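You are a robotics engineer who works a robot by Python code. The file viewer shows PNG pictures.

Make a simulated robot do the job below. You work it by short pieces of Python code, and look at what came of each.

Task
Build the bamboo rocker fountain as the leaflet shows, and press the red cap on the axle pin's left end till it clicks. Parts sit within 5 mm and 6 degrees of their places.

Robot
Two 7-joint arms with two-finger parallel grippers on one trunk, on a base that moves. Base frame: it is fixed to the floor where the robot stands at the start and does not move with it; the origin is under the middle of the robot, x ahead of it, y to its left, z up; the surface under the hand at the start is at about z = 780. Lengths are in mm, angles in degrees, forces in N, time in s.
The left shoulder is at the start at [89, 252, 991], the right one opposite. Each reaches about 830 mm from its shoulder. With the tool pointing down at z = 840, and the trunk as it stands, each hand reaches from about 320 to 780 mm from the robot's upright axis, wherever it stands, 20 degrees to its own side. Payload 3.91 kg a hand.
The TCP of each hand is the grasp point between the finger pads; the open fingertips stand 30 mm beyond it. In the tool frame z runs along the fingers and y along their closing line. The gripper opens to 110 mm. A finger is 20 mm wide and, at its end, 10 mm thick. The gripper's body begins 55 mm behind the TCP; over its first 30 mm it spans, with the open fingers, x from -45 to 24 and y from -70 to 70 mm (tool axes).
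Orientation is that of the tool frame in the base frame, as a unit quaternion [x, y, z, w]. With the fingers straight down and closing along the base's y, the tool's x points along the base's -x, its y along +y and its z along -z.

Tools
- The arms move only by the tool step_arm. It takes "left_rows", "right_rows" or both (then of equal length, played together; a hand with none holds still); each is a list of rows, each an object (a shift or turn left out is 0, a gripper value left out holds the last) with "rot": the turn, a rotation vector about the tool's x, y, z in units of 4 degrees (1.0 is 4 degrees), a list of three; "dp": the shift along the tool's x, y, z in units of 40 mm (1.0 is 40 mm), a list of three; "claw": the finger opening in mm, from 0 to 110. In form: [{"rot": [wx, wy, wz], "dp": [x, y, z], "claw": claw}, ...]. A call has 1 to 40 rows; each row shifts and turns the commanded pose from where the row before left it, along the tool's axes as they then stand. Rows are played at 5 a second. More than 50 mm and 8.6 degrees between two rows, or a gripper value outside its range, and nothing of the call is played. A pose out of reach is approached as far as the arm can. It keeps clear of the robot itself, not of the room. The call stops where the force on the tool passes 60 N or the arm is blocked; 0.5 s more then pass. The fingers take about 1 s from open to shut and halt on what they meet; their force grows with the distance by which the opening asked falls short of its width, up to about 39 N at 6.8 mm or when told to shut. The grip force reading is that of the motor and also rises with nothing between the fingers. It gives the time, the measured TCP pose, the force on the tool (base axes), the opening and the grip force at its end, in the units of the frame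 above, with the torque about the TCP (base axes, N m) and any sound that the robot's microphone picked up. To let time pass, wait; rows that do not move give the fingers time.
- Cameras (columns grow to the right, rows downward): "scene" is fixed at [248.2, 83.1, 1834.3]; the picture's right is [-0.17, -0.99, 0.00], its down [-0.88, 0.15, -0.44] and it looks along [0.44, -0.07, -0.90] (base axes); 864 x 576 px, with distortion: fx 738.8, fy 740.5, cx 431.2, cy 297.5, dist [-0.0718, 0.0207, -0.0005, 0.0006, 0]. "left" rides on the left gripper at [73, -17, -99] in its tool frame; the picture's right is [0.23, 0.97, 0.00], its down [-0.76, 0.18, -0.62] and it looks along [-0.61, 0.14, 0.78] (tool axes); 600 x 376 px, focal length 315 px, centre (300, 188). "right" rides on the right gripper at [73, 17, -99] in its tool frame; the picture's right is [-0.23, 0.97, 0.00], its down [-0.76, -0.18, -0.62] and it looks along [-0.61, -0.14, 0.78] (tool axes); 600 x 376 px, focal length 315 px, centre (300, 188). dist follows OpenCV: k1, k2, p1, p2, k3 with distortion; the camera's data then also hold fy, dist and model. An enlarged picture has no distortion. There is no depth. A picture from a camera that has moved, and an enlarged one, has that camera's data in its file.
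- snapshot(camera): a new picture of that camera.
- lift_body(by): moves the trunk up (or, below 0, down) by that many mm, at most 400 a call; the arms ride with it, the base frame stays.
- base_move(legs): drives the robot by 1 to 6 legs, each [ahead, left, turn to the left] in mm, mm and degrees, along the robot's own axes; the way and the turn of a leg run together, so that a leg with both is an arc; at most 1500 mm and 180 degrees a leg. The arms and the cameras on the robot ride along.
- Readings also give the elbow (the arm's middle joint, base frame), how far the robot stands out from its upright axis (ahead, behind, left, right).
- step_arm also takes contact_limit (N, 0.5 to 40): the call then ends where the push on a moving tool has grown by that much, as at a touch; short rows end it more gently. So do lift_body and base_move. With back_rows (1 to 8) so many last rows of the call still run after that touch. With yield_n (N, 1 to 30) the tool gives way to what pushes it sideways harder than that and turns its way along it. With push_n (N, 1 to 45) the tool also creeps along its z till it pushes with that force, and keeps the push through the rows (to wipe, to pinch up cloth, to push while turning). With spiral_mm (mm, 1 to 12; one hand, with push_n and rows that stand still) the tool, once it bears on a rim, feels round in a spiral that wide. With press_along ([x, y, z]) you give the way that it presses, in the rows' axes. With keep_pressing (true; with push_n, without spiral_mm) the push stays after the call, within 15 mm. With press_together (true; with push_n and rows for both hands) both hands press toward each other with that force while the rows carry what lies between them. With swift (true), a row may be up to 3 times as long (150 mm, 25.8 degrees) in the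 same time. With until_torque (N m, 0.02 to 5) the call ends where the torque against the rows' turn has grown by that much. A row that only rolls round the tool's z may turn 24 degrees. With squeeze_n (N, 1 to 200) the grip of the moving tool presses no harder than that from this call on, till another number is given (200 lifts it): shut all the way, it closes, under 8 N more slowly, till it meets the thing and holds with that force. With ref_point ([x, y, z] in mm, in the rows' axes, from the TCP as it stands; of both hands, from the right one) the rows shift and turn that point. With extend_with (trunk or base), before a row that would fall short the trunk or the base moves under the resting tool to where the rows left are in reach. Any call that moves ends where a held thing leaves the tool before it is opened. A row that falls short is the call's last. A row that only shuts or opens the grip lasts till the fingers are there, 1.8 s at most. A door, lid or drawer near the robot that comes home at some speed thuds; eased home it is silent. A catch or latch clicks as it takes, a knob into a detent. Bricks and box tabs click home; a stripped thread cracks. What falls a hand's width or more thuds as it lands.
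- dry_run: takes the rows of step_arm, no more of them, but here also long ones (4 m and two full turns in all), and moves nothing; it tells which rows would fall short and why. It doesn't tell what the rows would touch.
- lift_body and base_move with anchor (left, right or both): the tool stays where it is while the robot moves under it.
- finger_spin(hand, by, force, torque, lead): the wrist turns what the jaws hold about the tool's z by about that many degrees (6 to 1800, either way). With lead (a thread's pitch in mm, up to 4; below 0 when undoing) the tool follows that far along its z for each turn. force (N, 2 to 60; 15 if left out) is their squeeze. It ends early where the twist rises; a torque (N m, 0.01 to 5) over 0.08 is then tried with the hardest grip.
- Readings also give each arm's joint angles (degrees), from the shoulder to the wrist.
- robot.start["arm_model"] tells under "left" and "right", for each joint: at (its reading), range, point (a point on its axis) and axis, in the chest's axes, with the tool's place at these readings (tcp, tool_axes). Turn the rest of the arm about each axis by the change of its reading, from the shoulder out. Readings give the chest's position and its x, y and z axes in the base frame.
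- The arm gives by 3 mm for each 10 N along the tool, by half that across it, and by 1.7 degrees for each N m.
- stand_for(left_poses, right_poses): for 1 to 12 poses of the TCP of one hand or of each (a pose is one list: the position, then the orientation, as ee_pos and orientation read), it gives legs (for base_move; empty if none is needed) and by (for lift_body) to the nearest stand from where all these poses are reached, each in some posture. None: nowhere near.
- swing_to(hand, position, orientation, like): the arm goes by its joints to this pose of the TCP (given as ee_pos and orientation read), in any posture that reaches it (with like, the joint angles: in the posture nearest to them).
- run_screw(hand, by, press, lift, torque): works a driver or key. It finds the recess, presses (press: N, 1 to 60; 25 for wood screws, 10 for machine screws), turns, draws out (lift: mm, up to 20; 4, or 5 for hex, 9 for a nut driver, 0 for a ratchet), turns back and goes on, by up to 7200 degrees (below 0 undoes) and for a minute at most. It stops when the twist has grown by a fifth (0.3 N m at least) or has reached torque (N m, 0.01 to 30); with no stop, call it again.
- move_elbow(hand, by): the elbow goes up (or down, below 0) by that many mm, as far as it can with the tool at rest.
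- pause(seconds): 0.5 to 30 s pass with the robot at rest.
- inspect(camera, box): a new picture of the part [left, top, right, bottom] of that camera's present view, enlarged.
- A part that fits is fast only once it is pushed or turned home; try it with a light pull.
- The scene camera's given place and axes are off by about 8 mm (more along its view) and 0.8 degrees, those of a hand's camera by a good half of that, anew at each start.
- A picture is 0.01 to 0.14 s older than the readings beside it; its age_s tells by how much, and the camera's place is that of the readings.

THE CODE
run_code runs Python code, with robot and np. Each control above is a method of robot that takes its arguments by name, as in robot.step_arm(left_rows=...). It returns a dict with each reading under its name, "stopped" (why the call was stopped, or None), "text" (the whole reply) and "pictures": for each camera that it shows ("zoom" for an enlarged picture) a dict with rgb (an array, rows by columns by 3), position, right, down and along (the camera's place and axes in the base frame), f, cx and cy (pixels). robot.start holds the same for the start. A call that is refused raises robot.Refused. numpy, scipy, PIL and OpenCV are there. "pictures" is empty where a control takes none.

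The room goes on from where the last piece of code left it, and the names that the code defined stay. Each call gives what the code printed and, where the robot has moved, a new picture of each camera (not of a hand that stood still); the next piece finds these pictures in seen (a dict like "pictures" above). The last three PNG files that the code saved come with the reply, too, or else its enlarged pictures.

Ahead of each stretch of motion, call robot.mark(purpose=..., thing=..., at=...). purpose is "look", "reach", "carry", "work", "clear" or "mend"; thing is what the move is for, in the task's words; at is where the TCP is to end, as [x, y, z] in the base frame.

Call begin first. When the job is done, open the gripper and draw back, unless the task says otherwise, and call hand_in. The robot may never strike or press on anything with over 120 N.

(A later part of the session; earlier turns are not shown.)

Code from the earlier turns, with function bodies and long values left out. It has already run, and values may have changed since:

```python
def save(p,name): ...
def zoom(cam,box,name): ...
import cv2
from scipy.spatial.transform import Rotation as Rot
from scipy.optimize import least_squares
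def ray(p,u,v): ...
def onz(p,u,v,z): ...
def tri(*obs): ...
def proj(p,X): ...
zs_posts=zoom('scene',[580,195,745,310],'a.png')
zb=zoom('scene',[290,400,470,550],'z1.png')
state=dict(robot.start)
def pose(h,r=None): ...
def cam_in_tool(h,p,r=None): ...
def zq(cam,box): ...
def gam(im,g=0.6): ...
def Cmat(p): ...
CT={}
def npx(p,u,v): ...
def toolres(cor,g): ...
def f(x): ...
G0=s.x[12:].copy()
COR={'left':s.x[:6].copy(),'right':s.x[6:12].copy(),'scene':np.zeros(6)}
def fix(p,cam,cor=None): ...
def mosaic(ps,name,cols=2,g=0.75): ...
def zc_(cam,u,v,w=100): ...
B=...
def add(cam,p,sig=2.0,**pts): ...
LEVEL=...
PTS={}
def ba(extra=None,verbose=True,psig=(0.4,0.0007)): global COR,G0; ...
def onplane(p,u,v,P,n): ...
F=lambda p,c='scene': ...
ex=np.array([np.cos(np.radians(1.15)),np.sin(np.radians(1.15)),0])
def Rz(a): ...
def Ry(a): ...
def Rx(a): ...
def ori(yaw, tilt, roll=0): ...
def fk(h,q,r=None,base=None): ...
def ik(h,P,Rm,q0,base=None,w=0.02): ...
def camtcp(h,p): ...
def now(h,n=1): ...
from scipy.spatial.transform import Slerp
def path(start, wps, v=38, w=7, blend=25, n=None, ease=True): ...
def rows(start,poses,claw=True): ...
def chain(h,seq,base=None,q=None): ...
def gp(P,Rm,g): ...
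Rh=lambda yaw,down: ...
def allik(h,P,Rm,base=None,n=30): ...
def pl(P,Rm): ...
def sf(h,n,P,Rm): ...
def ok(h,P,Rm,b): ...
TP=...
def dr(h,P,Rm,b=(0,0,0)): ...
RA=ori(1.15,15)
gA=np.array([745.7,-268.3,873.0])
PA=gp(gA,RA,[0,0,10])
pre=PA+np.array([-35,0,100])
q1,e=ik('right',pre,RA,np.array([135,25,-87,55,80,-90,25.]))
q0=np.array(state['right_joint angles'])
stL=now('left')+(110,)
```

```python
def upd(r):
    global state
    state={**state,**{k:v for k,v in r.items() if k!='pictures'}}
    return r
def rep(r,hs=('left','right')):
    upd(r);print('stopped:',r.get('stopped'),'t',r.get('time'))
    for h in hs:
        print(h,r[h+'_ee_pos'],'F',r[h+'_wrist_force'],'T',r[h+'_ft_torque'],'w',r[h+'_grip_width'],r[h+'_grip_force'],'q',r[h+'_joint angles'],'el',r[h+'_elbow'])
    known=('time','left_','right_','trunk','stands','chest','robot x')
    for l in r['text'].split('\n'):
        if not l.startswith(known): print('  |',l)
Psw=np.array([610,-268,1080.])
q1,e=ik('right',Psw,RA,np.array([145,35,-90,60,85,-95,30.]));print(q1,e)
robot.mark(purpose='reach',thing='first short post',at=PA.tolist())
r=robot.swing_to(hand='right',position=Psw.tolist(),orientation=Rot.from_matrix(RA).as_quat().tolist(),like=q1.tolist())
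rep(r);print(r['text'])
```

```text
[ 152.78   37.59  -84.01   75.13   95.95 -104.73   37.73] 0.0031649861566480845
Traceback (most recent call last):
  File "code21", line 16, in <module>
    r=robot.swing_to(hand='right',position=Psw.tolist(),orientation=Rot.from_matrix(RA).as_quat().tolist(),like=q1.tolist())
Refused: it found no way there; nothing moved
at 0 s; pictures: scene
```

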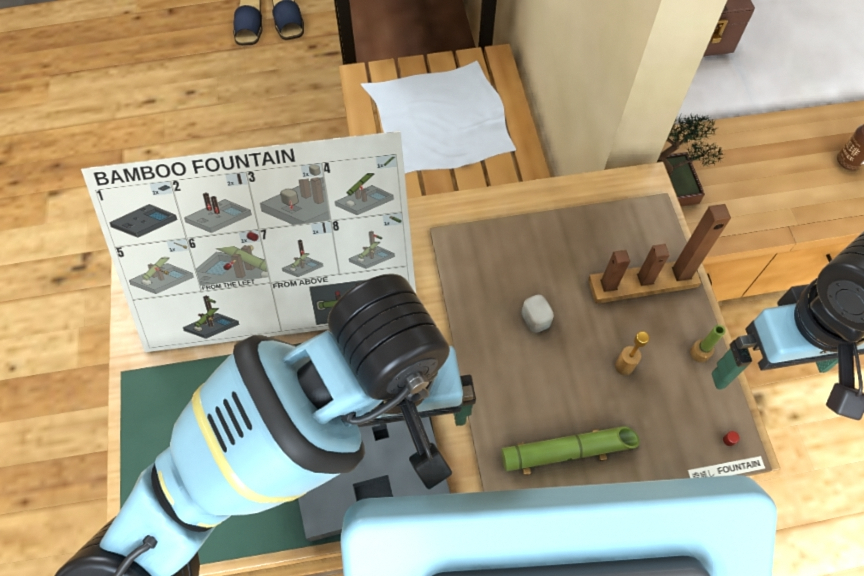

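```python
q0=np.array(state['right_joint angles']);p0=fk('right',q0)[0]
def swingeval(q1):
    P=np.array([fk('right',q0+(q1-q0)*a)[0] for a in np.linspace(0,1,13)])
    d=P[-1]-P[0];t=np.clip((P-P[0])@d/(d@d),0,1)
    return np.linalg.norm(P-P[0]-t[:,None]*d,axis=1).max(),min(P[0,2],P[-1,2])-P[:,2].min(),np.linalg.norm(np.diff(P,axis=0),axis=1).sum(),P
res=[]
for x in (480,540,600):
 for y in (-300,-380,-450):
  for z in (950,1000,1060):
   for t in (15,40,60):
    for qs in ([100,60,-50,90,80,-85,30.],[70,65,-20,100,80,-85,30.]):
     q,e=ik('right',np.array([x,y,z],float),ori(1,t),np.array(qs))
     if e>1 or q[1]>80: continue
     dv,sk,ln,P=swingeval(q)
     if dv<185 and sk<40: res.append((ln+np.linalg.norm(P[-1]-pre),x,y,z,t,round(dv),round(sk),np.round(q)))
res.sort(key=lambda r:r[0])
for r_ in res[:20]: print(r_)
```

```text
(np.float64(553.1700734943504), 480, -450, 1000, 60, 56, 6, array([ 54.,  58.,  29., 131.,  61., -92.,  21.]))
(np.float64(553.4899224290697), 480, -450, 1060, 60, 55, 14, array([ 67.,  67.,  20., 126.,  69., -92.,  26.]))
(np.float64(559.7941190712053), 480, -380, 1000, 60, 100, 17, array([ 61.,  66.,  12., 139.,  59., -89.,  39.]))
(np.float64(563.3700391405288), 540, -450, 1000, 60, 91, 7, array([ 61.,  69.,   9., 122.,  61., -77.,  26.]))
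(np.float64(581.0587190612655), 480, -380, 1060, 60, 114, 26, array([ 85.,  75.,  -5., 134.,  68., -88.,  43.]))
(np.float64(582.0567439720458), 540, -450, 950, 60, 95, 4, array([ 50.,  62.,  16., 124.,  55., -75.,  23.]))
(np.float64(587.8068092091833), 480, -380, 950, 60, 105, 15, array([ 49.,  58.,  17., 142.,  51., -87.,  34.]))
(np.float64(598.2702275327949), 480, -450, 950, 40, 86, 0, array([ 55.,  68.,  16., 125.,  71., -97.,  26.]))
(np.float64(604.6891883709375), 540, -450, 1060, 60, 110, 20, array([ 83.,  75.,  -7., 117.,  68., -79.,  28.]))
(np.float64(605.7775184141518), 540, -380, 950, 60, 150, 14, array([ 63.,  68.,  -5., 131.,  49., -75.,  41.]))
(np.float64(606.7073873575034), 540, -380, 1000, 60, 158, 24, array([ 78.,  68., -11., 129.,  55., -81.,  40.]))
(np.float64(621.0019811800651), 480, -380, 950, 40, 134, 3, array([ 76.,  76., -12., 132.,  72., -91.,  43.]))
(np.float64(640.9386541568116), 480, -380, 1000, 40, 143, 15, array([  91.,   70.,  -16.,  128.,   75., -102.,   41.]))
(np.float64(653.6933457802335), 600, -450, 950, 60, 154, 6, array([ 69.,  69., -11., 113.,  55., -65.,  27.]))
(np.float64(659.0896489591177), 540, -450, 950, 40, 142, 2, array([ 79.,  73., -15., 114.,  71., -86.,  27.]))
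(np.float64(660.4254892122478), 600, -450, 1000, 60, 164, 17, array([ 81.,  67., -14., 111.,  58., -72.,  25.]))
(np.float64(665.8481812193301), 480, -380, 1000, 40, 156, 13, array([109.,  79., -39., 128.,  80., -91.,  43.]))
(np.float64(668.150630508258), 480, -450, 1060, 40, 108, 20, array([  99.,   73.,  -14.,  114.,   80., -105.,   28.]))
(np.float64(680.0844878516446), 540, -450, 1000, 40, 151, 13, array([ 92.,  69., -18., 111.,  71., -96.,  25.]))
(np.float64(698.3675645044223), 480, -380, 1060, 40, 165, 38, array([ 119.,   72.,  -37.,  121.,   83., -103.,   42.]))
at 0 s; pictures: none, as the robot has not moved
```

```python
Psw=np.array([550,-420,1040.]);Rsw=ori(1,55)
q1,e=ik('right',Psw,Rsw,np.array([85,66,-10,115,66,-80,30.]));print(q1,e,swingeval(q1)[:3])
robot.mark(purpose='reach',thing='first short post',at=PA.tolist())
r=robot.swing_to(hand='right',position=Psw.tolist(),orientation=Rot.from_matrix(Rsw).as_quat().tolist(),like=q1.tolist())
rep(r)
```

```text
[ 90.06  67.25 -13.61 117.7   63.79 -87.9   30.03] 0.0021904578916750283 (np.float64(154.3851030731182), np.float64(29.224110071385553), np.float64(416.14250612721025))
stopped: None t 2.0
left [483.7, 84.8, 1127.6] F [-0.1, 0.4, 0.5] T [-0.02, 0.03, 0.01] w 109.9 0.0 q [159.3, 18.2, -79.7, 77.0, -61.3, 115.2, -111.7] el [359.3, 328.3, 1174.1]
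right [550.2, -420.3, 1039.9] F [-0.2, -0.7, 0.4] T [0.03, 0.02, 0.0] w 110.2 0.0 q [37.7, 113.8, 12.5, 117.7, 82.8, -44.9, 44.1] el [116.1, -551.5, 1133.4]
at 2 s; pictures: scene, right
```

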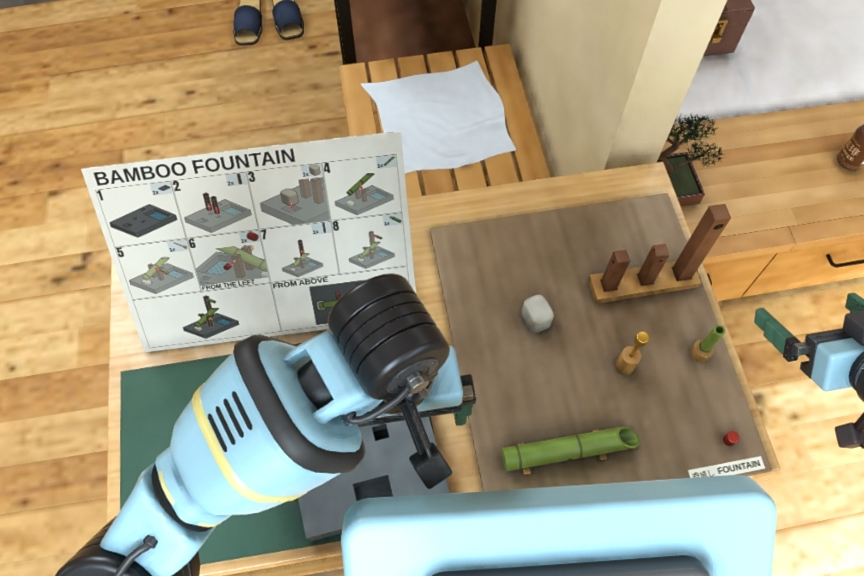

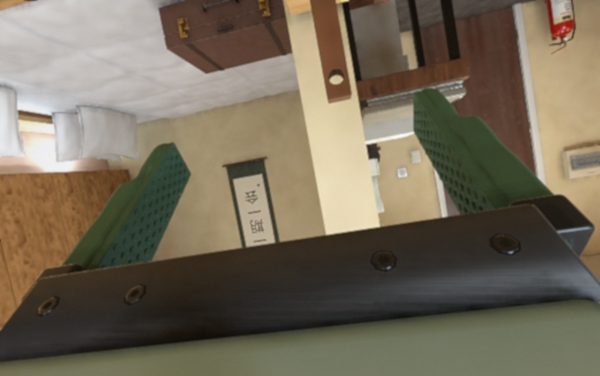

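```python
q0=np.array(state['right_joint angles']);print(fk('right',q0)[0],now('right')[0])
zT=zc_('right',336,70,110);save(zT,'z1.png');zT1=zT
res=[]
for x in (540,600,660,700):
 for y in (-200,-268,-340):
  for z in (990,1030,1070):
   for t in (15,35,55):
    for qs in ([135,35,-85,70,80,-90,30.],[100,45,-45,90,70,-90,30.],[70,45,-5,110,60,-90,30.]):
     q,e=ik('right',np.array([x,y,z],float),ori(1,t),np.array(qs))
     if e>1 or q[1]>70: continue
     dv,sk,ln,P=swingeval(q)
     if dv<150 and sk<30: res.append((round(ln+np.linalg.norm(P[-1]-pre)),x,y,z,t,round(dv),round(sk),np.round(q)))
res.sort(key=lambda r:r[0])
for r_ in res[:25]: print(r_)
st=now('right')+(110,)
ps=path(st,[(pre,RA),(PA,RA),(pre,RA),([559,100,990],ori(6,15))])
print(robot.dry_run(right_rows=rows(st,ps))['text'])
```

```text
[ 550.55 -420.03 1039.27] [ 549.8  -420.94 1038.73]
(376, 540, -340, 990, 55, 65, 14, array([ 96.,  68., -32., 130.,  57., -85.,  48.]))
(376, 540, -340, 990, 55, 67, 17, array([  83.,   50.,  -10.,  130.,   48., -101.,   35.]))
(381, 600, -340, 990, 55, 79, 22, array([100.,  59., -36., 118.,  52., -84.,  42.]))
(381, 600, -340, 990, 55, 81, 23, array([ 88.,  45., -16., 118.,  43., -97.,  30.]))
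(384, 540, -340, 1030, 55, 58, 30, array([103.,  64., -31., 127.,  60., -91.,  45.]))
(403, 600, -340, 990, 55, 87, 27, array([132.,  69., -77., 118.,  59., -69.,  52.]))
(411, 540, -340, 1070, 55, 59, 20, array([111.,  61., -31., 123.,  63., -97.,  43.]))
(413, 660, -340, 990, 55, 105, 30, array([104.,  52., -40., 105.,  49., -80.,  36.]))
(415, 540, -340, 1070, 55, 60, 22, array([ 101.,   47.,  -14.,  123.,   53., -110.,   34.]))
(416, 660, -340, 990, 55, 107, 28, array([ 94.,  39., -20., 105.,  38., -91.,  24.]))
(426, 600, -340, 1070, 55, 77, 30, array([113.,  55., -36., 111.,  57., -93.,  38.]))
(429, 540, -340, 990, 35, 85, 25, array([ 109.,   59.,  -37.,  117.,   70., -104.,   43.]))
(431, 600, -340, 1070, 55, 80, 28, array([ 103.,   42.,  -18.,  111.,   46., -105.,   28.]))
(433, 540, -340, 990, 35, 88, 27, array([  99.,   49.,  -22.,  117.,   62., -115.,   38.]))
(442, 540, -340, 990, 35, 89, 29, array([140.,  68., -77., 117.,  80., -87.,  47.]))
right hand would fall short: row 7, 8, 9, 10, 15, 16, 17, 18, 19, 20, 21, 22, 23, 24, 25 (row 7: joint 2 at its end (1 is at the shoulder); short by 4.0 mm and 1.0 degrees; the last pose is in reach with the trunk moved by 100.0 mm; with extend_with the robot looks for a place from which the rows are in reach)
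at 2 s; pictures: scene, z1.png
```

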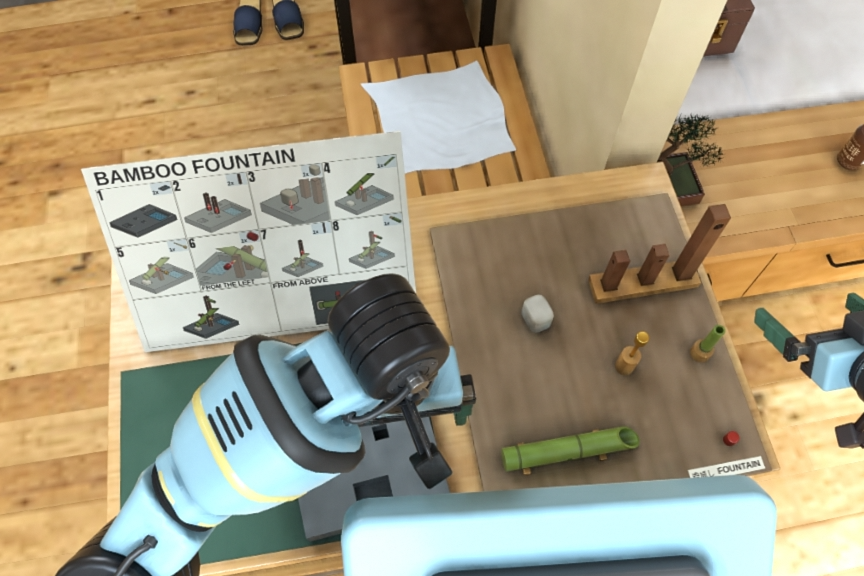

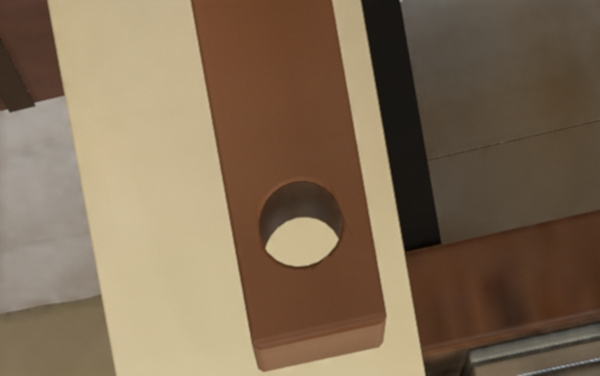

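```python
Psw=np.array([590,-320,1000.]);Rsw=ori(1,55)
q1,e=ik('right',Psw,Rsw,np.array([102,56,-36,120,52,-88,42.]));print(q1,e,swingeval(q1)[:3])
robot.mark(purpose='reach',thing='first short post',at=PA.tolist())
r=robot.swing_to(hand='right',position=Psw.tolist(),orientation=Rot.from_matrix(Rsw).as_quat().tolist(),like=q1.tolist())
rep(r,['right'])
```

```text
[101.44  56.82 -35.7  120.43  51.15 -88.43  43.79] 0.000295024944001447 (np.float64(75.3623458651214), np.float64(30.023351384011107), np.float64(259.88613434044146))
stopped: None t 6.7
right [589.6, -321.2, 999.1] F [0.3, -0.4, 0.4] T [-0.02, -0.01, -0.01] w 110.2 0.1 q [135.7, 67.5, -80.5, 120.5, 58.5, -70.8, 56.3] el [239.3, -550.5, 1027.7]
at 7 s; pictures: scene, right
```

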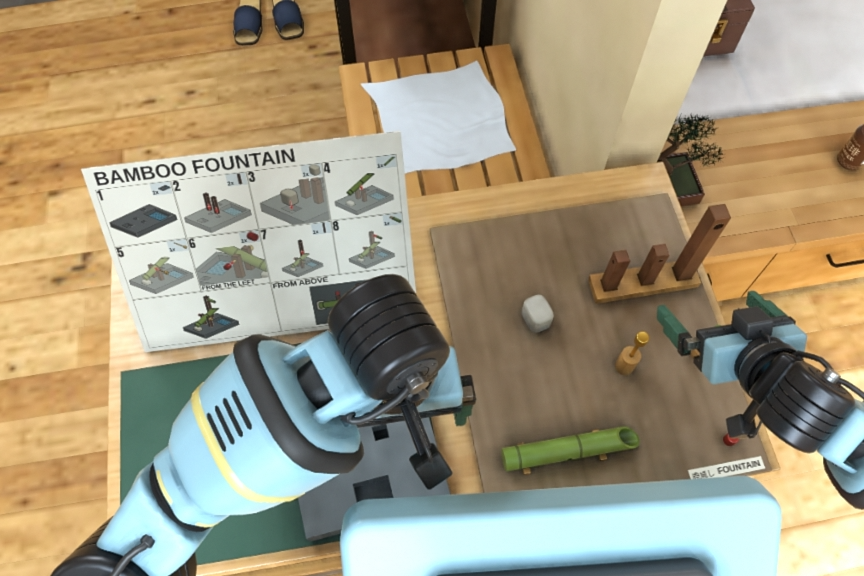

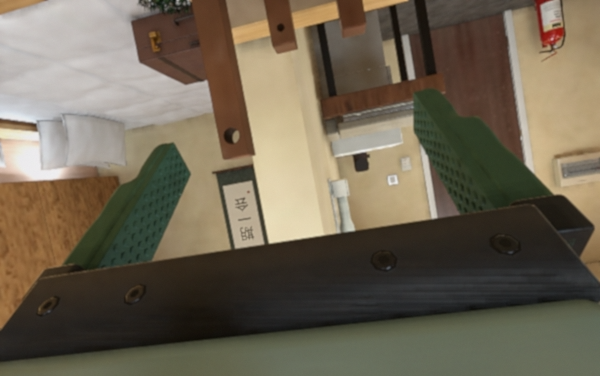

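```python
C1=[zc_('right',235,135,100),zc_('right',315,32,110)]
mosaic(C1+[zT1],'z1.png')
zh=zoom('scene',[645,280,864,480],'z2.png')
print(now('right'),state['chest position'],state['robot x, y, heading'])
```

```text
(array([ 589.64, -320.66,  998.51]), array([[-0.58, -0.01,  0.82],
       [-0.01,  1.  ,  0.01],
       [-0.82,  0.  , -0.58]])) [72.8, -0.4, 1008.3] [-1.4, -1.2, 0.2]
at 7 s; pictures: z1.png, z2.png
```

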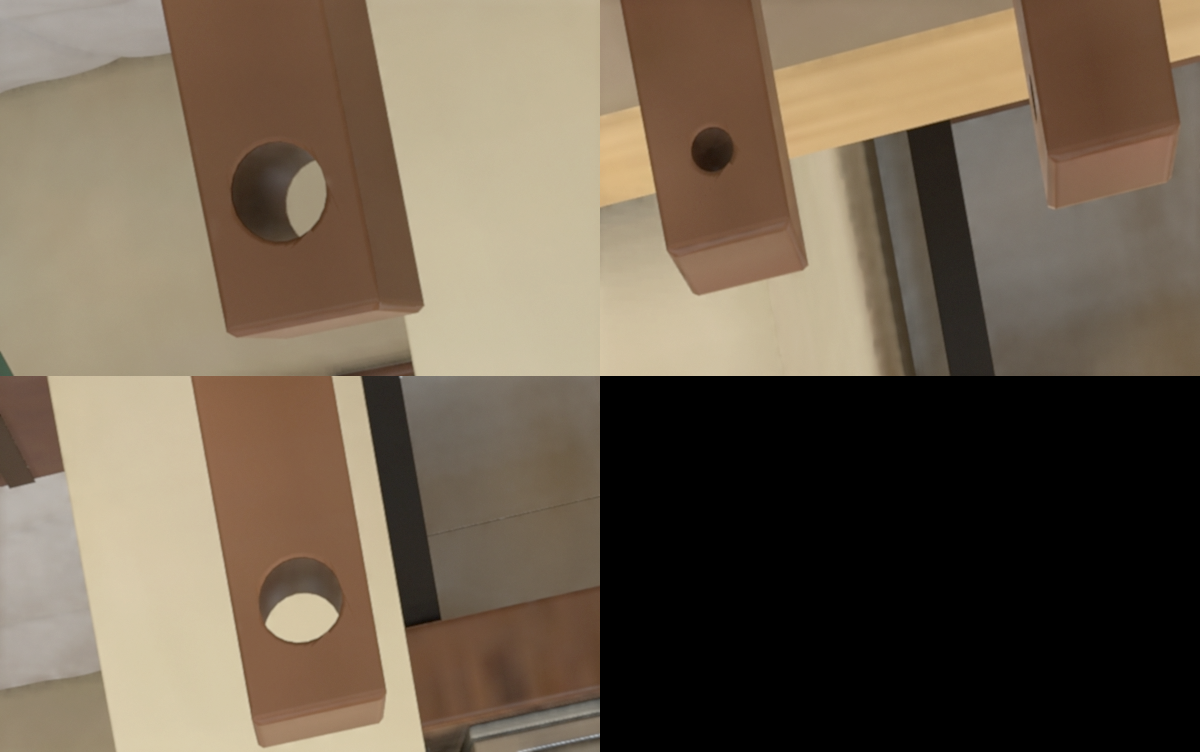

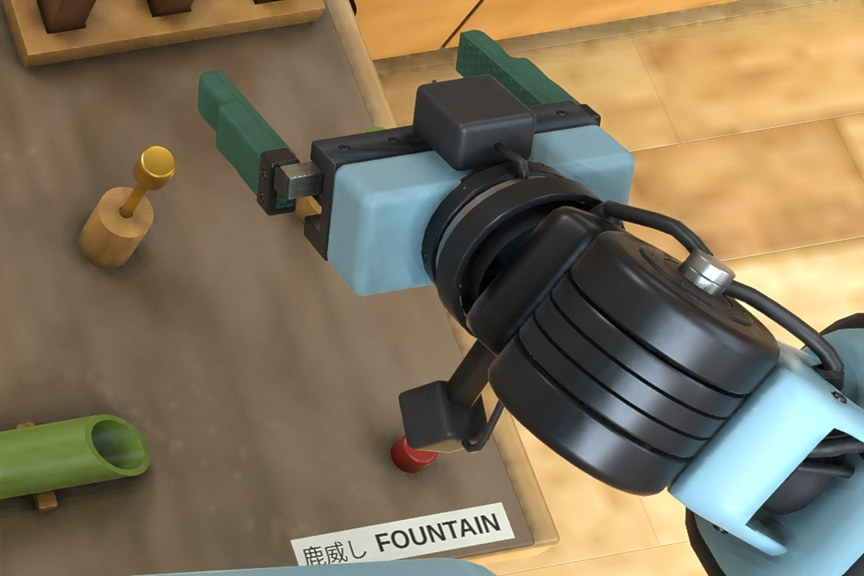

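```python
add('right',C1[0],Th=(280,192));add('right',zT1,Th=(301,224));add('scene',zs_posts,Th=(712,159));add('right',C1[1],Bh=(112,149))
sd=ba(verbose=2)
for n in ('Th','Bh','AFL','AFR','sRnr','pin'): print(n,PTS[n],sd[n])
CMD={'left':None,'right':None}
def cur(h):
    P,Rm=now(h);return (P,Rm,CLAW[h])
CLAW={'left':110,'right':110}
def plan(R=None,L=None,**kw):
    out={};n=0;sts={}
    for h,w in (('right',R),('left',L)):
        if w is not None: sts[h]=cur(h);n=max(n,len(path(sts[h],w,**kw)))
    kw={**kw,'n':n}
    for h,w in (('right',R),('left',L)):
        if w is not None:
            ps=path(sts[h],w,**kw);out[h+'_rows']=rows(sts[h],ps);out['_'+h]=ps[-1]
    return out
def dry(pn):
    t=robot.dry_run(**{k:v for k,v in pn.items() if k[0]!='_'})['text'];print('dry:',max(len(v) for k,v in pn.items() if k[0]!='_'),'rows;',t[:400]);return t.startswith('every')
def run(pn,force=False,**kw):
    if not dry(pn) and not force: print('NOT RUN');return None
    r=robot.step_arm(**{k:v for k,v in pn.items() if k[0]!='_'},**kw)
    hs=[k[1:] for k in pn if k[0]=='_'];rep(r,hs)
    for h in hs:
        CLAW[h]=pn['_'+h][2];P,Rm=now(h)
        print(h,'at',P,'err',P-pn['_'+h][0],np.degrees(Rot.from_matrix(Rm@pn['_'+h][1].T).as_rotvec()))
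    return r
gA=(PTS['AFL']+PTS['AFR'])/2+ex*10+[0,0,-15];PA=gp(gA,RA,[0,0,10]);pre=PA+[-12,0,62]
RLp=Rh(-84,3);PLp=np.array([535,335,915.])
l0=cur('left')
pn=plan(R=[(pre+[-30,0,35],ori(1.15,22),60),(pre,RA,44)],L=[([480,260,1070],Slerp([0,1],Rot.from_matrix([l0[1],RLp]))(0.5).as_matrix()),(PLp,RLp)])
robot.mark(purpose='reach',thing='first short post',at=PA.tolist())
r=run(pn)
```

```text
left [ 2.89 -3.55 17.94] [-0.13  0.    0.25] sd [0.21 0.67 0.69] [0.24 0.1  0.07]
right [3.69 1.12 0.64] [-0.43 -0.02 -0.35] sd [0.29 0.74 0.76] [0.24 0.1  0.05]
scene [-4.32 -3.31 22.18] [ 0.37 -0.48 -0.69] sd [4.54 4.63 2.42] [0.29 0.24 0.1 ]
g [  9.62  55.24  29.71  23.28  24.93  45.38 -63.3 ] rms 0.2388476823070949
left [ 410.   68. 1226.] [ 0.06 -0.12 -0.02] [0.01 0.   0.  ]
right [ 415. -308. 1193.] [0.06 0.29 0.07] [-0.02  0.    0.01]
right [ 426. -405. 1036.] [ 0.14 -0.08 -0.04] [0.01 0.01 0.  ]
right [ 466. -305.  996.] [-0.22  0.04 -0.1 ] [-0.   -0.01 -0.  ]
Th [ 737.25 -388.34  956.45] [1.37 0.53 0.77]
Bh [ 737.86 -328.57  875.92] [1.68 0.51 0.96]
AFL [ 736.64 -258.32  889.46] [1.62 0.67 1.49]
AFR [ 737.02 -278.22  889.47] [1.62 0.68 1.49]
sRnr [557.31 100.43 808.55] [2.64 0.92 6.29]
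pin [ 616.26 -260.64  894.98] [1.43 0.56 1.62]
dry: 20 rows; every row is in reach
stopped: None t 11.2
right [732.5, -266.6, 949.2] F [-1.0, -0.5, -0.4] T [0.0, 0.03, 0.01] w 44.2 0.1 q [134.6, 24.2, -82.2, 47.9, 82.5, -90.0, 21.9] el [398.4, -360.4, 1059.6]
left [535.7, 333.9, 915.4] F [-0.7, -0.4, -0.4] T [0.01, -0.03, 0.02] w 109.9 0.1 q [103.9, 71.8, -75.3, 84.6, -7.1, 71.4, -95.8] el [212.6, 560.7, 960.7]
  | left joints allow a turn about the tool's z of: [80.0, -290.0]
  | right joints allow a turn about the tool's z of: [150.0, -190.0]
right at [ 731.28 -267.21  946.57] err [-0.96  0.91  0.45] [-0.08 -0.25  0.1 ]
left at [536.   333.53 914.04] err [ 1.   -1.47 -0.96] [-0.05 -0.02 -0.03]
at 11 s; pictures: scene, right, left
```

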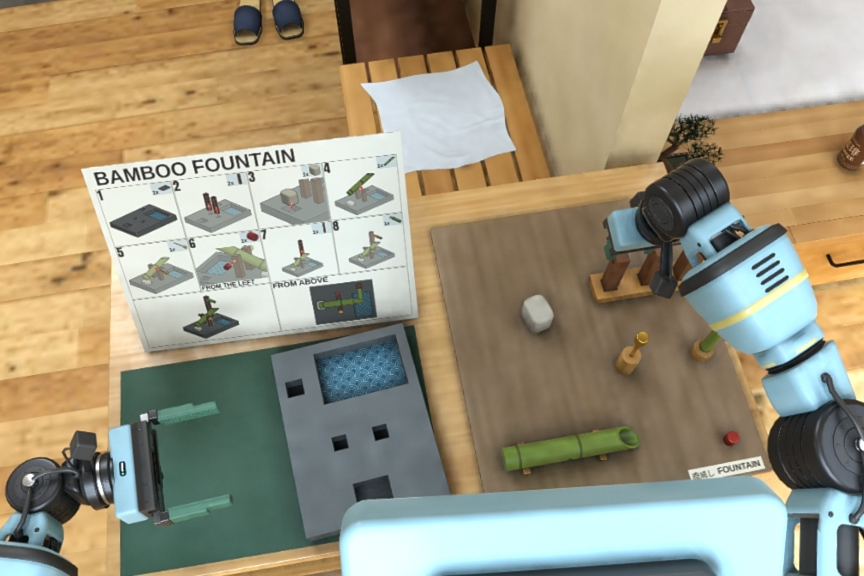

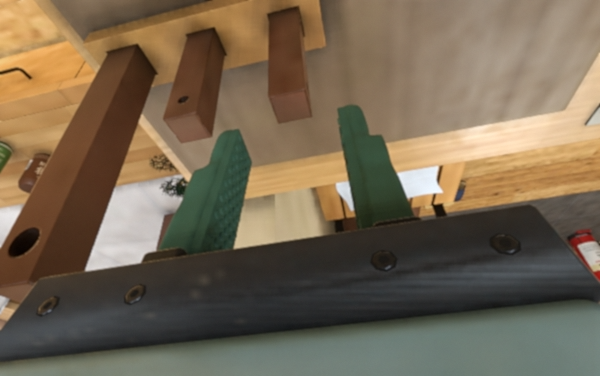

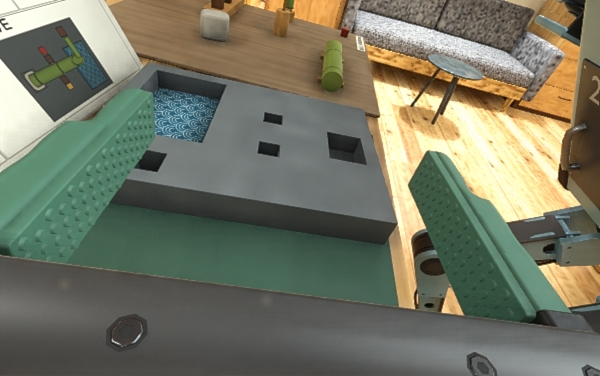

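```python
D=[zc_('left',270,133,100),zc_('left',347,147,100),zc_('left',172,150,110),zc_('left',215,28,100),zc_('left',335,55,130),zc_('left',385,220,100)]
mosaic(D,'z1.png')
E=[zc_('right',290,100,100),zc_('right',292,30,100),zc_('right',190,110,110),zc_('right',170,55,140),zc_('right',350,125,100),zc_('right',230,150,100)]
mosaic(E,'z2.png')
zp1=zoom('scene',[275,365,419,461],'z3.png')
```

```text
at 11 s; pictures: z1.png, z2.png, z3.png
```

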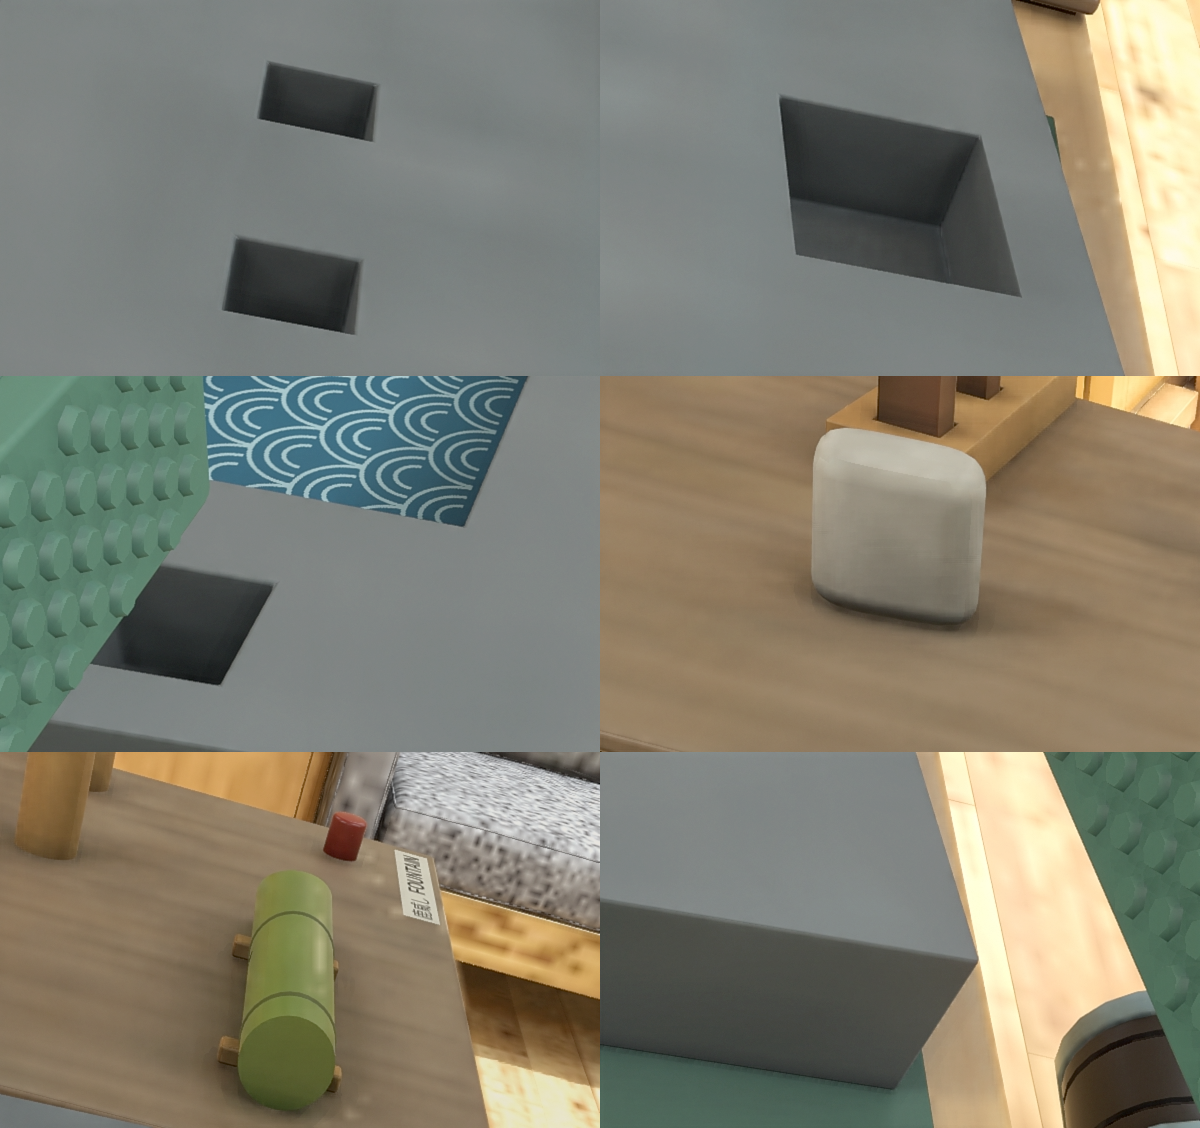

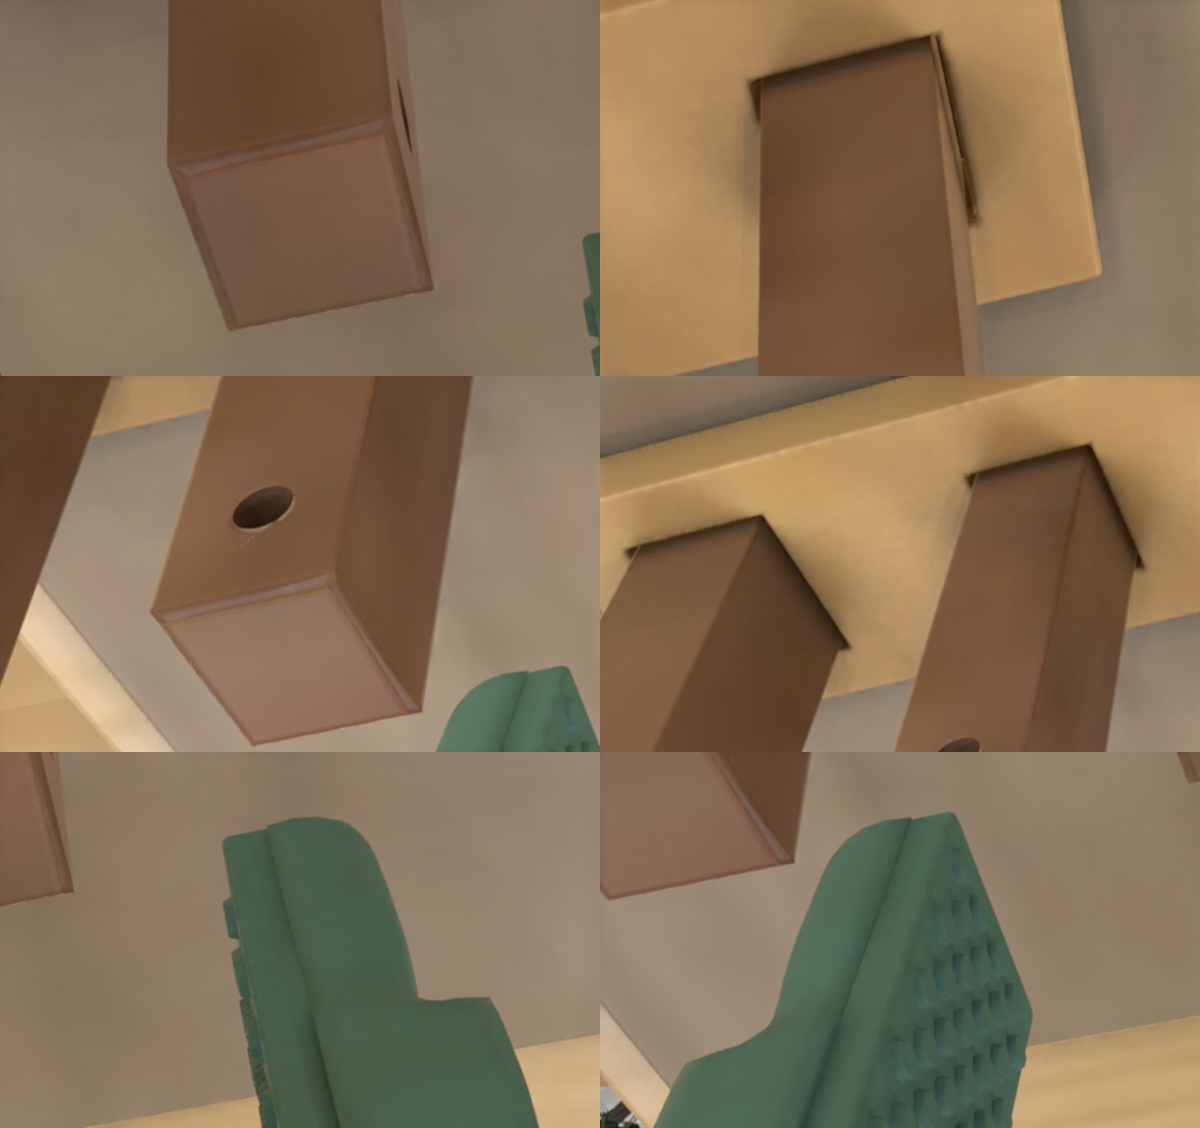

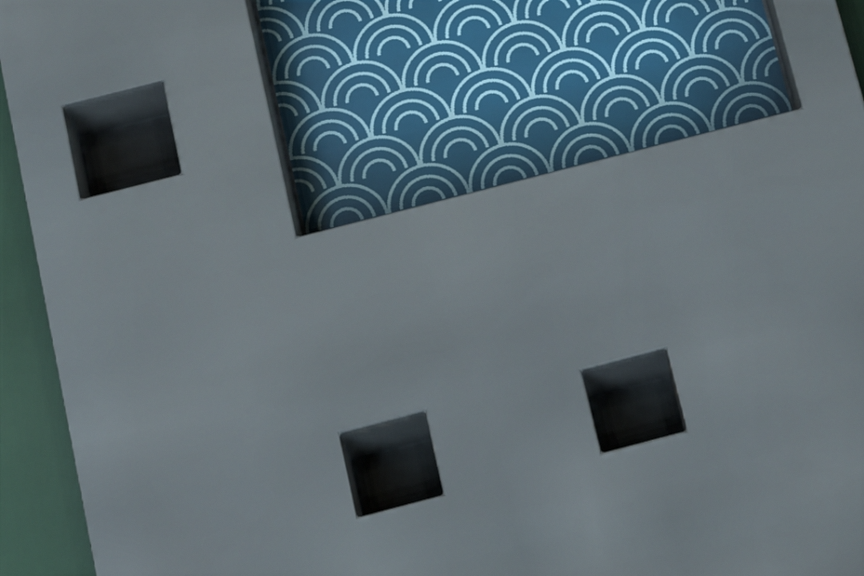

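```python
add('left',D[0],sRfr=(268,62),sRnr=(378,84),sRnl=(374,142),sRfl=(258,119),sLfr=(236,236),sLnr=(362,261),sLnl=(356,335),sLfl=(222,310))
add('left',D[1],stfr=(179,95),stnl=(421,297),stfl=(196,254));add('left',D[2],sTnr=(275,208),sTnl=(220,309),pnl=(464,151))
add('left',D[3],rkBL=(227,45),rAFL=(342,62));add('left',D[4],3,cap=(349,67));add('left',D[5],cnl=(378,209),cnlb=(293,337))
add('left',B[0],sLnr=(396,156),sLnl=(490,166),sLfl=(470,257),sLfr=(379,247));add('left',B[1],stnl=(442,33));add('left',B[2],sTnr=(300,133),sTnl=(396,142),sTfl=(373,223),sTfr=(278,215),pnl=(225,41))
add('scene',zb,cnl=(150,529),cnlb=(163,543))
add('scene',zp1,sTfl=(62,106),sTfr=(164,81),sTnr=(182,175),sTnl=(80,199),sLfl=(339,433),sLfr=(426,411),sLnr=(443,495),sLnl=(357,517),sRfl=(581,370),sRfr=(666,348),sRnr=(687,432),sRnl=(601,453),pnl=(296,237))
add('right',E[0],3,AFR=(168,164),AFL=(391,116));add('right',E[1],3,rAFR=(149,82),rAFL=(339,33),rkBL=(502,275));add('right',E[2],3,Bh=(263,132),BFR=(150,235),BFL=(335,195));add('right',E[3],3,rTFR=(25,175),rTFL=(163,139),rBFR=(364,101),rBFL=(491,68))
LEVEL[0]+=['sLfr','sLnr','sLnl','sLfl','stnl','sTnr','sTnl','sTfl','sTfr','pnl','cnl']
sd=ba(verbose=2)
def sock(n):
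    Q=np.array([PTS[n+k] for k in ('nr','nl','fl','fr')]);return Q.mean(0),np.linalg.norm(Q-np.roll(Q,1,0),axis=1)
for n in ('sR','sL','sT'): print(n,*sock(n),sd[n+'nr'])
d=sock('sL')[0]-sock('sR')[0];print('yaw',np.degrees(np.arctan2(-d[0],d[1])),np.linalg.norm(d))
for n in ('AFL','AFR','BFL','BFR','Bh','cnl','cnlb','stfr','stfl','stnl','cap','pin','spout'): print(n,PTS[n],sd[n])
print([onz(F(E[0],'right'),*uv,PTS['AFL'][2]) for uv in [(168,164),(391,116),(434,289),(229,330)]])
print('stone floor',onplane(F(D[1],'left'),341,226,PTS['stfr'],d))
t,Rm=camtcp('right',E[4])
for p,X in ((E[4],[G0[0],22.2,G0[2]]),(E[5],[G0[0],-22.2,G0[2]]),(E[5],[-G0[0],-22.2,G0[2]])): print(proj(F(p,'right'),t+Rm@X))
```

```text
left [ 2.95 -3.07 17.12] [-0.09 -0.04  0.26] sd [0.15 0.44 0.59] [0.07 0.06 0.05]
right [ 3.68  1.68 -0.2 ] [-0.35 -0.02 -0.36] sd [0.23 0.45 0.65] [0.09 0.08 0.04]
scene [-6.04 -2.94 25.07] [ 0.34 -0.33 -0.69] sd [3.17 3.27 1.39] [0.18 0.16 0.06]
g [  9.65  55.43  29.25  23.36  24.96  45.44 -64.18] rms 0.298016104906655
left [ 410.   68. 1226.] [-0.19 -0.32  0.04] [ 0.03 -0.02  0.  ]
left [543. 430. 992.] [ 0.04  0.2  -0.14] [-0.02  0.   -0.01]
right [ 415. -308. 1193.] [0.12 0.07 0.26] [-0.01  0.01  0.02]
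right [ 426. -405. 1036.] [ 0.21 -0.08 -0.05] [0.01 0.01 0.  ]
right [ 466. -305.  996.] [-0.17  0.02 -0.1 ] [ 0.   -0.01  0.  ]
right [ 634. -252. 1023.] [-0.08  0.61 -0.16] [-0.01 -0.01 -0.01]
sR [565.17 110.74 810.91] [20.57 20.45 20.66 20.65] [0.47 0.5  0.55]
sL [558.88 168.31 810.9 ] [20.57 20.38 20.71 20.57] [0.46 0.53 0.55]
sT [648.12 224.37 810.9 ] [24.56 24.44 24.46 24.83] [0.51 0.56 0.55]
yaw 6.2370309815150105 57.90870627443813
AFL [ 735.18 -258.31  890.12] [0.8  0.41 0.93]
AFR [ 735.51 -278.    890.13] [0.8  0.44 0.93]
BFL [ 736.14 -317.74  890.14] [0.81 0.56 0.93]
BFR [ 736.46 -337.56  890.12] [0.81 0.62 0.92]
Bh [ 737.11 -328.42  875.91] [0.72 0.44 0.69]
cnl [437.73 226.14 810.88] [0.55 0.65 0.55]
cnlb [437.71 225.75 781.2 ] [0.61 0.76 0.9 ]
stfr [504.87 108.38 810.88] [0.48 0.53 0.55]
stfl [499.4  157.43 810.88] [0.49 0.55 0.55]
stnl [460.71 152.91 810.85] [0.5  0.55 0.55]
cap [ 480.91 -380.04  804.63] [0.66 0.68 1.61]
pin [ 615.4  -260.45  895.64] [0.89 0.48 1.43]
spout [ 617.7  -380.34  872.09] [1.17 0.84 2.02]
[array([ 734.77, -277.67,  890.12]), array([ 734.45, -258.13,  890.12]), array([ 753.98, -257.67,  890.12]), array([ 754.26, -277.28,  890.12])]
stone floor [466.65 104.2  790.11]
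[[215.    88.54]]
[[360.03  58.54]]
[[439.06 262.52]]
at 11 s; pictures: none, as the robot has not moved
```

```python
gA=np.array([744.7,-267.9,872.]);RA=ori(1.1,15);PA=gp(gA,RA,[0,0,8])
robot.mark(purpose='reach',thing='first short post',at=PA.tolist())
pn=plan(R=[(PA+[-2,0,25],RA,40),(PA,RA,36)],v=25)
r=run(pn)
p=zc_('right',290,150,200);save(p,'z1.png')
```

```text
dry: 6 rows; every row is in reach
stopped: None t 12.8
right [744.0, -267.9, 880.0] F [-0.6, 1.2, -1.2] T [-0.02, 0.0, 0.0] w 36.2 0.1 q [128.2, 23.5, -81.9, 46.0, 80.1, -84.5, 20.9] el [402.3, -360.5, 1024.0]
  | right joints allow a turn about the tool's z of: [150.0, -190.0]
right at [ 744.14 -269.16  880.7 ] err [ 1.51 -1.22  0.97] [0.02 0.26 0.27]
at 13 s; pictures: scene, right, z1.png
```

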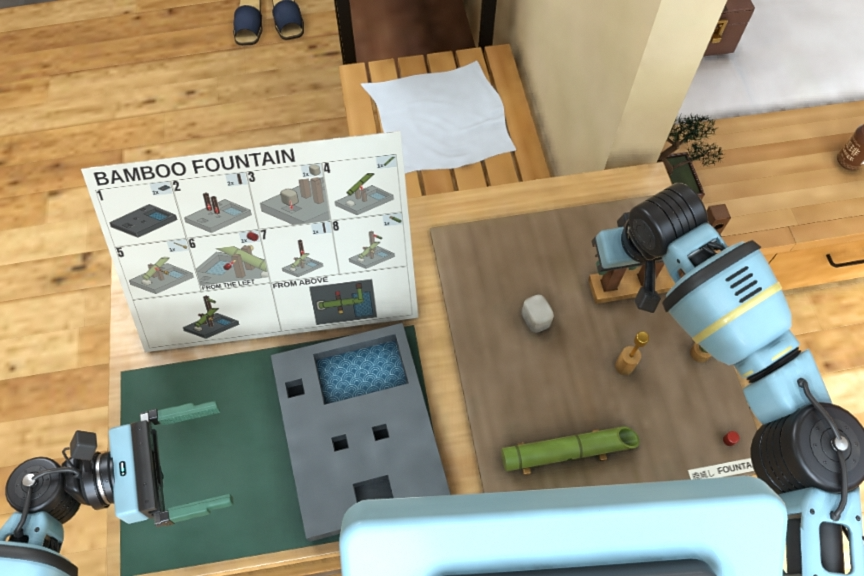

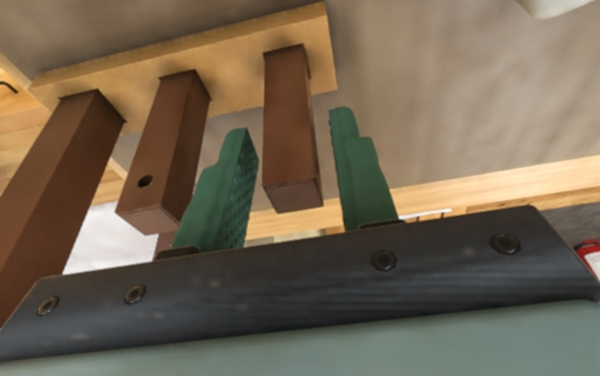

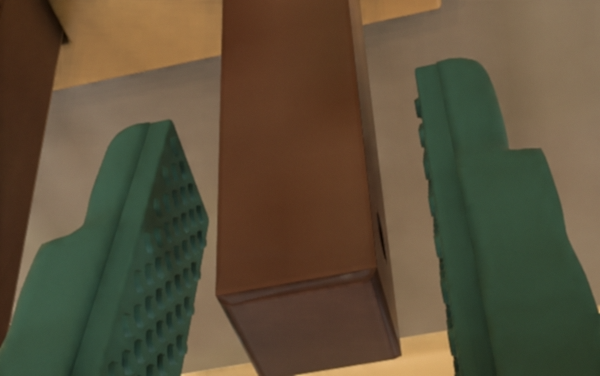

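```python
G=[zc_('right',300,35,110),zc_('right',290,185,100),zc_('right',160,200,110),zc_('right',130,90,170)]
def marks(p,cam,pts,col=(0,255,255)):
    im=gam(p['rgb'],0.75).copy()
    for X in pts:
        u,v=proj(F(p,cam),PTS[X] if isinstance(X,str) else X)[0]
        if abs(u)<5000 and abs(v)<5000: cv2.circle(im,(int(round(u*16)),int(round(v*16))),48,col,1,cv2.LINE_AA,4)
    return im
names=['rkFL','rkBL','rkFR','rAFL','rAFR','rBFL','rBFR','rTFL','rTFR','AFL','AFR','BFL','BFR','Bh']
mosaic([marks(p,'right',names) for p in G],'z1.png',g=1)
for p in G:
    print({n:np.round(proj(F(p,'right'),PTS[n])[0]).tolist() for n in names if np.all(np.abs(proj(F(p,'right'),PTS[n])[0]-[300,188])<[300,188])})
```

```text
{'rkFL': [450.0, 67.0], 'rAFL': [320.0, 219.0], 'rAFR': [95.0, 275.0]}
{'AFL': [455.0, 124.0], 'AFR': [132.0, 181.0]}
{'BFL': [303.0, 197.0], 'BFR': [46.0, 242.0], 'Bh': [219.0, 69.0]}
{'rBFL': [530.0, 106.0], 'rBFR': [398.0, 138.0], 'rTFL': [184.0, 175.0], 'rTFR': [41.0, 210.0]}
at 13 s; pictures: z1.png
```

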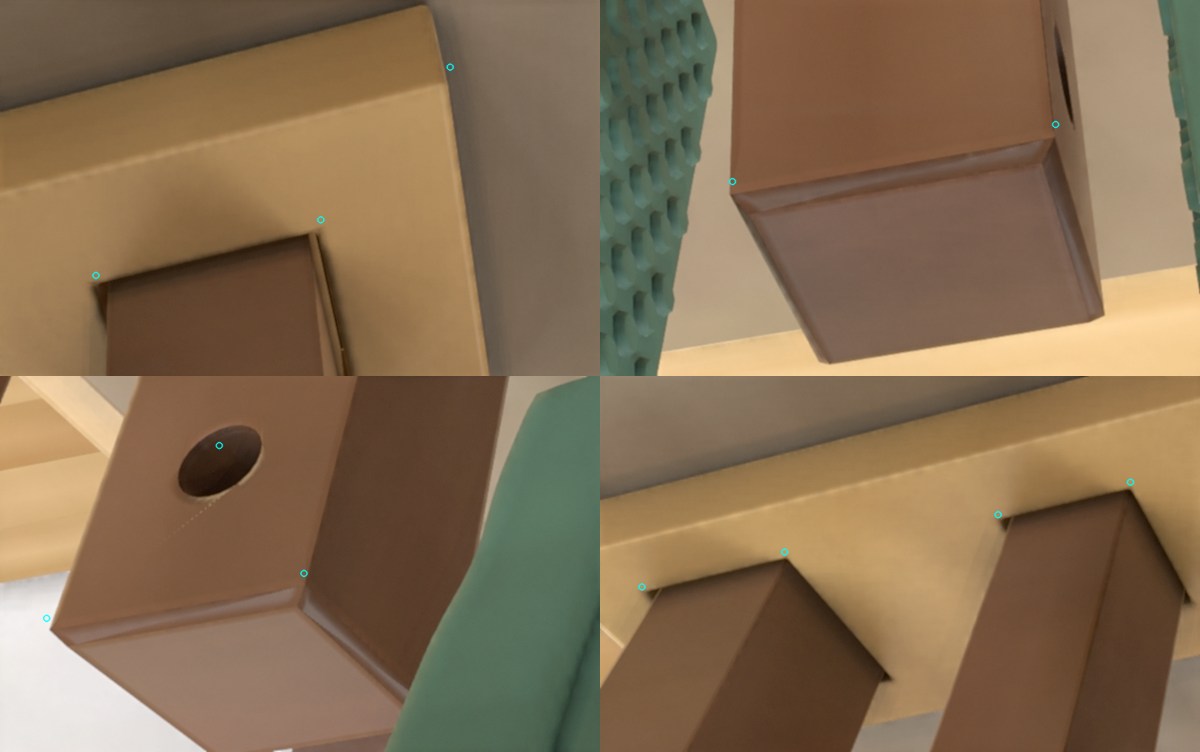

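```python
add('right',G[0],3,rkFL=(445,82),rAFL=(317,231),rAFR=(91,286));add('right',G[1],3,AFL=(454,138),AFR=(130,193));add('right',G[2],3,BFL=(302,207),BFR=(50,254),Bh=(220,85));add('right',G[3],3,rBFL=(530,113),rBFR=(397,144),rTFL=(184,182),rTFR=(41,216))
sd=ba(verbose=2,psig=(0.7,0.0025))
def truetool(h,q):
    # tool pose from a corrected camera q
    t,C=CT[h];c=COR[h];Rm=Cmat(q)@(C@Rot.from_rotvec(c[3:]).as_matrix()).T
    return q['position']-Rm@(t+C@c[:3]),Rm
def resect(h,obs,sig=(0.7,0.0025),verbose=True):
    # obs: (picture,(u,v),point); gives the pose delta of this stop
    def adj(p,k):
        q=F(p,h);C=Cmat(q);q['position']=q['position']+C@k[:3];C=C@Rot.from_rotvec(k[3:]).as_matrix();q['right'],q['down'],q['along']=C.T;return q
    def f(k): return np.r_[np.concatenate([(proj(adj(p,k),PTS[X] if isinstance(X,str) else X)[0]-uv)/2 for p,uv,X in obs]),k[:3]/sig[0],k[3:]/sig[1]]
    s=least_squares(f,np.zeros(6),x_scale='jac')
    if verbose: print('resect',s.x[:3],np.degrees(s.x[3:]),'res px',np.round(s.fun[:-6]*2,1))
    return (lambda p: adj(p,s.x)),truetool(h,adj(obs[0][0],s.x))
ad,(Pt,Rt)=resect('right',[(G[0],(445,82),'rkFL'),(G[0],(317,231),'rAFL'),(G[1],(454,138),'AFL'),(G[1],(130,193),'AFR'),(G[2],(220,85),'Bh'),(G[3],(41,216),'rTFR')])
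print(Pt,np.degrees(Rot.from_matrix(Rt@RA.T).as_rotvec()))
Q=np.array([onz(ad(G[1]),*uv,PTS['AFL'][2]) for uv in [(130,193),(454,138),(505,316),(226,361)]]);print(Q,Q.mean(0))
print('post centre in tool',Rt.T@(Q.mean(0)-[0,0,18]-Pt))
for n in ('sR','sL','sT'): print(n,*sock(n))
```

```text
left [ 2.93 -3.41 17.83] [-0.12 -0.03  0.26] sd [0.18 0.43 0.69] [0.12 0.08 0.06]
right [3.67 1.37 0.55] [-0.33 -0.02 -0.37] sd [0.26 0.45 0.76] [0.13 0.09 0.05]
scene [-6.39 -2.19 26.11] [ 0.39 -0.3  -0.72] sd [3.28 3.44 1.71] [0.19 0.17 0.07]
g [  9.63  55.27  29.63  23.28  24.9   45.32 -63.49] rms 0.2715355933131961
left [ 410.   68. 1226.] [-0.29 -0.11  0.09] [ 0.07 -0.07 -0.01]
left [543. 430. 992.] [-0.03  0.24 -0.33] [-0.06 -0.05 -0.04]
right [ 415. -308. 1193.] [0.08 0.1  0.6 ] [-0.07 -0.02  0.04]
right [ 426. -405. 1036.] [ 0.19 -0.07 -0.05] [0.02 0.04 0.01]
right [ 466. -305.  996.] [-0.17  0.08 -0.19] [-0.   -0.04  0.02]
right [ 634. -252. 1023.] [-0.09  0.89 -0.22] [-0.03 -0.04 -0.06]
right [ 648. -254.  958.] [-0.12 -0.52 -0.25] [0.03 0.02 0.03]
resect [-0.14 -0.51 -0.25] [0.04 0.03 0.04] res px [ 0.2 -0.2  0.3 -0.1 -0.4 -0.3  0.5  0.7 -0.7 -1.1  0.4  0.9]
[ 743.58 -269.11  880.37] [0.07 0.29 0.28]
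[[ 736.15 -278.37  889.3 ]
 [ 735.99 -258.55  889.3 ]
 [ 755.79 -258.14  889.3 ]
 [ 756.09 -277.51  889.3 ]] [ 746.   -268.14  889.3 ]
post centre in tool [-0.06  0.89  9.39]
sR [565.49 110.32 810.4 ] [20.57 20.43 20.66 20.63]
sL [559.17 167.83 810.4 ] [20.57 20.36 20.71 20.55]
sT [648.38 223.87 810.39] [24.49 24.43 24.38 24.81]
at 13 s; pictures: none, as the robot has not moved
```

```python
CMD['right']=(Pt,Rt)
pl_,Rl_=now('left');CMD['left']=((pl_+pose('left')[0])/2,Rl_)
def cur(h): return (CMD[h][0],CMD[h][1],CLAW[h])
def meas(h):
    a=now(h);b=pose(h);return (a[0]+b[0])/2,Rot.from_matrix([a[1],b[1]]).mean().as_matrix()
def run(pn,force=False,**kw):
    if not dry(pn) and not force: print('NOT RUN');return None
    r=robot.step_arm(**{k:v for k,v in pn.items() if k[0]!='_'},**kw)
    hs=[k[1:] for k in pn if k[0]=='_'];rep(r,hs)
    for h in hs:
        CLAW[h]=pn['_'+h][2];P,Rm=meas(h)
        print(h,'at',P,'err',P-pn['_'+h][0],np.degrees(Rot.from_matrix(Rm@pn['_'+h][1].T).as_rotvec()))
        CMD[h]=(P,Rm) if (r['stopped'] or 'push_n' in kw or 'yield_n' in kw) else pn['_'+h][:2]
    return r
def grip(h,w,**kw):
    r=robot.step_arm(**{h+'_rows':[{'claw':w}]},**kw);CLAW[h]=w;rep(r,[h]);return r
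def pn_from(h,poses):
    return {h+'_rows':rows(cur(h),poses),'_'+h:poses[-1]}
robot.mark(purpose='reach',thing='first short post',at=PA.tolist())
P,Rm=CMD['right']
r=run(pn_from('right',[(P+[0,0.8,0],Rm,28),(P+[0,0.8,0],Rm,0)]))
print(state['right_grip_width'])
```

```text
dry: 2 rows; every row is in reach
stopped: None t 13.7
right [744.0, -267.7, 879.5] F [0.4, 2.0, 0.7] T [-0.01, -0.02, -0.03] w 19.5 39.1 q [128.1, 23.5, -81.8, 46.1, 80.0, -84.5, 20.9] el [402.3, -360.5, 1024.0]
  | right joints allow a turn about the tool's z of: [150.0, -190.0]
right at [ 744.08 -268.36  879.85] err [ 0.5  -0.06 -0.51] [-0.03 -0.01 -0.04]
19.5
at 14 s; pictures: scene, right
```

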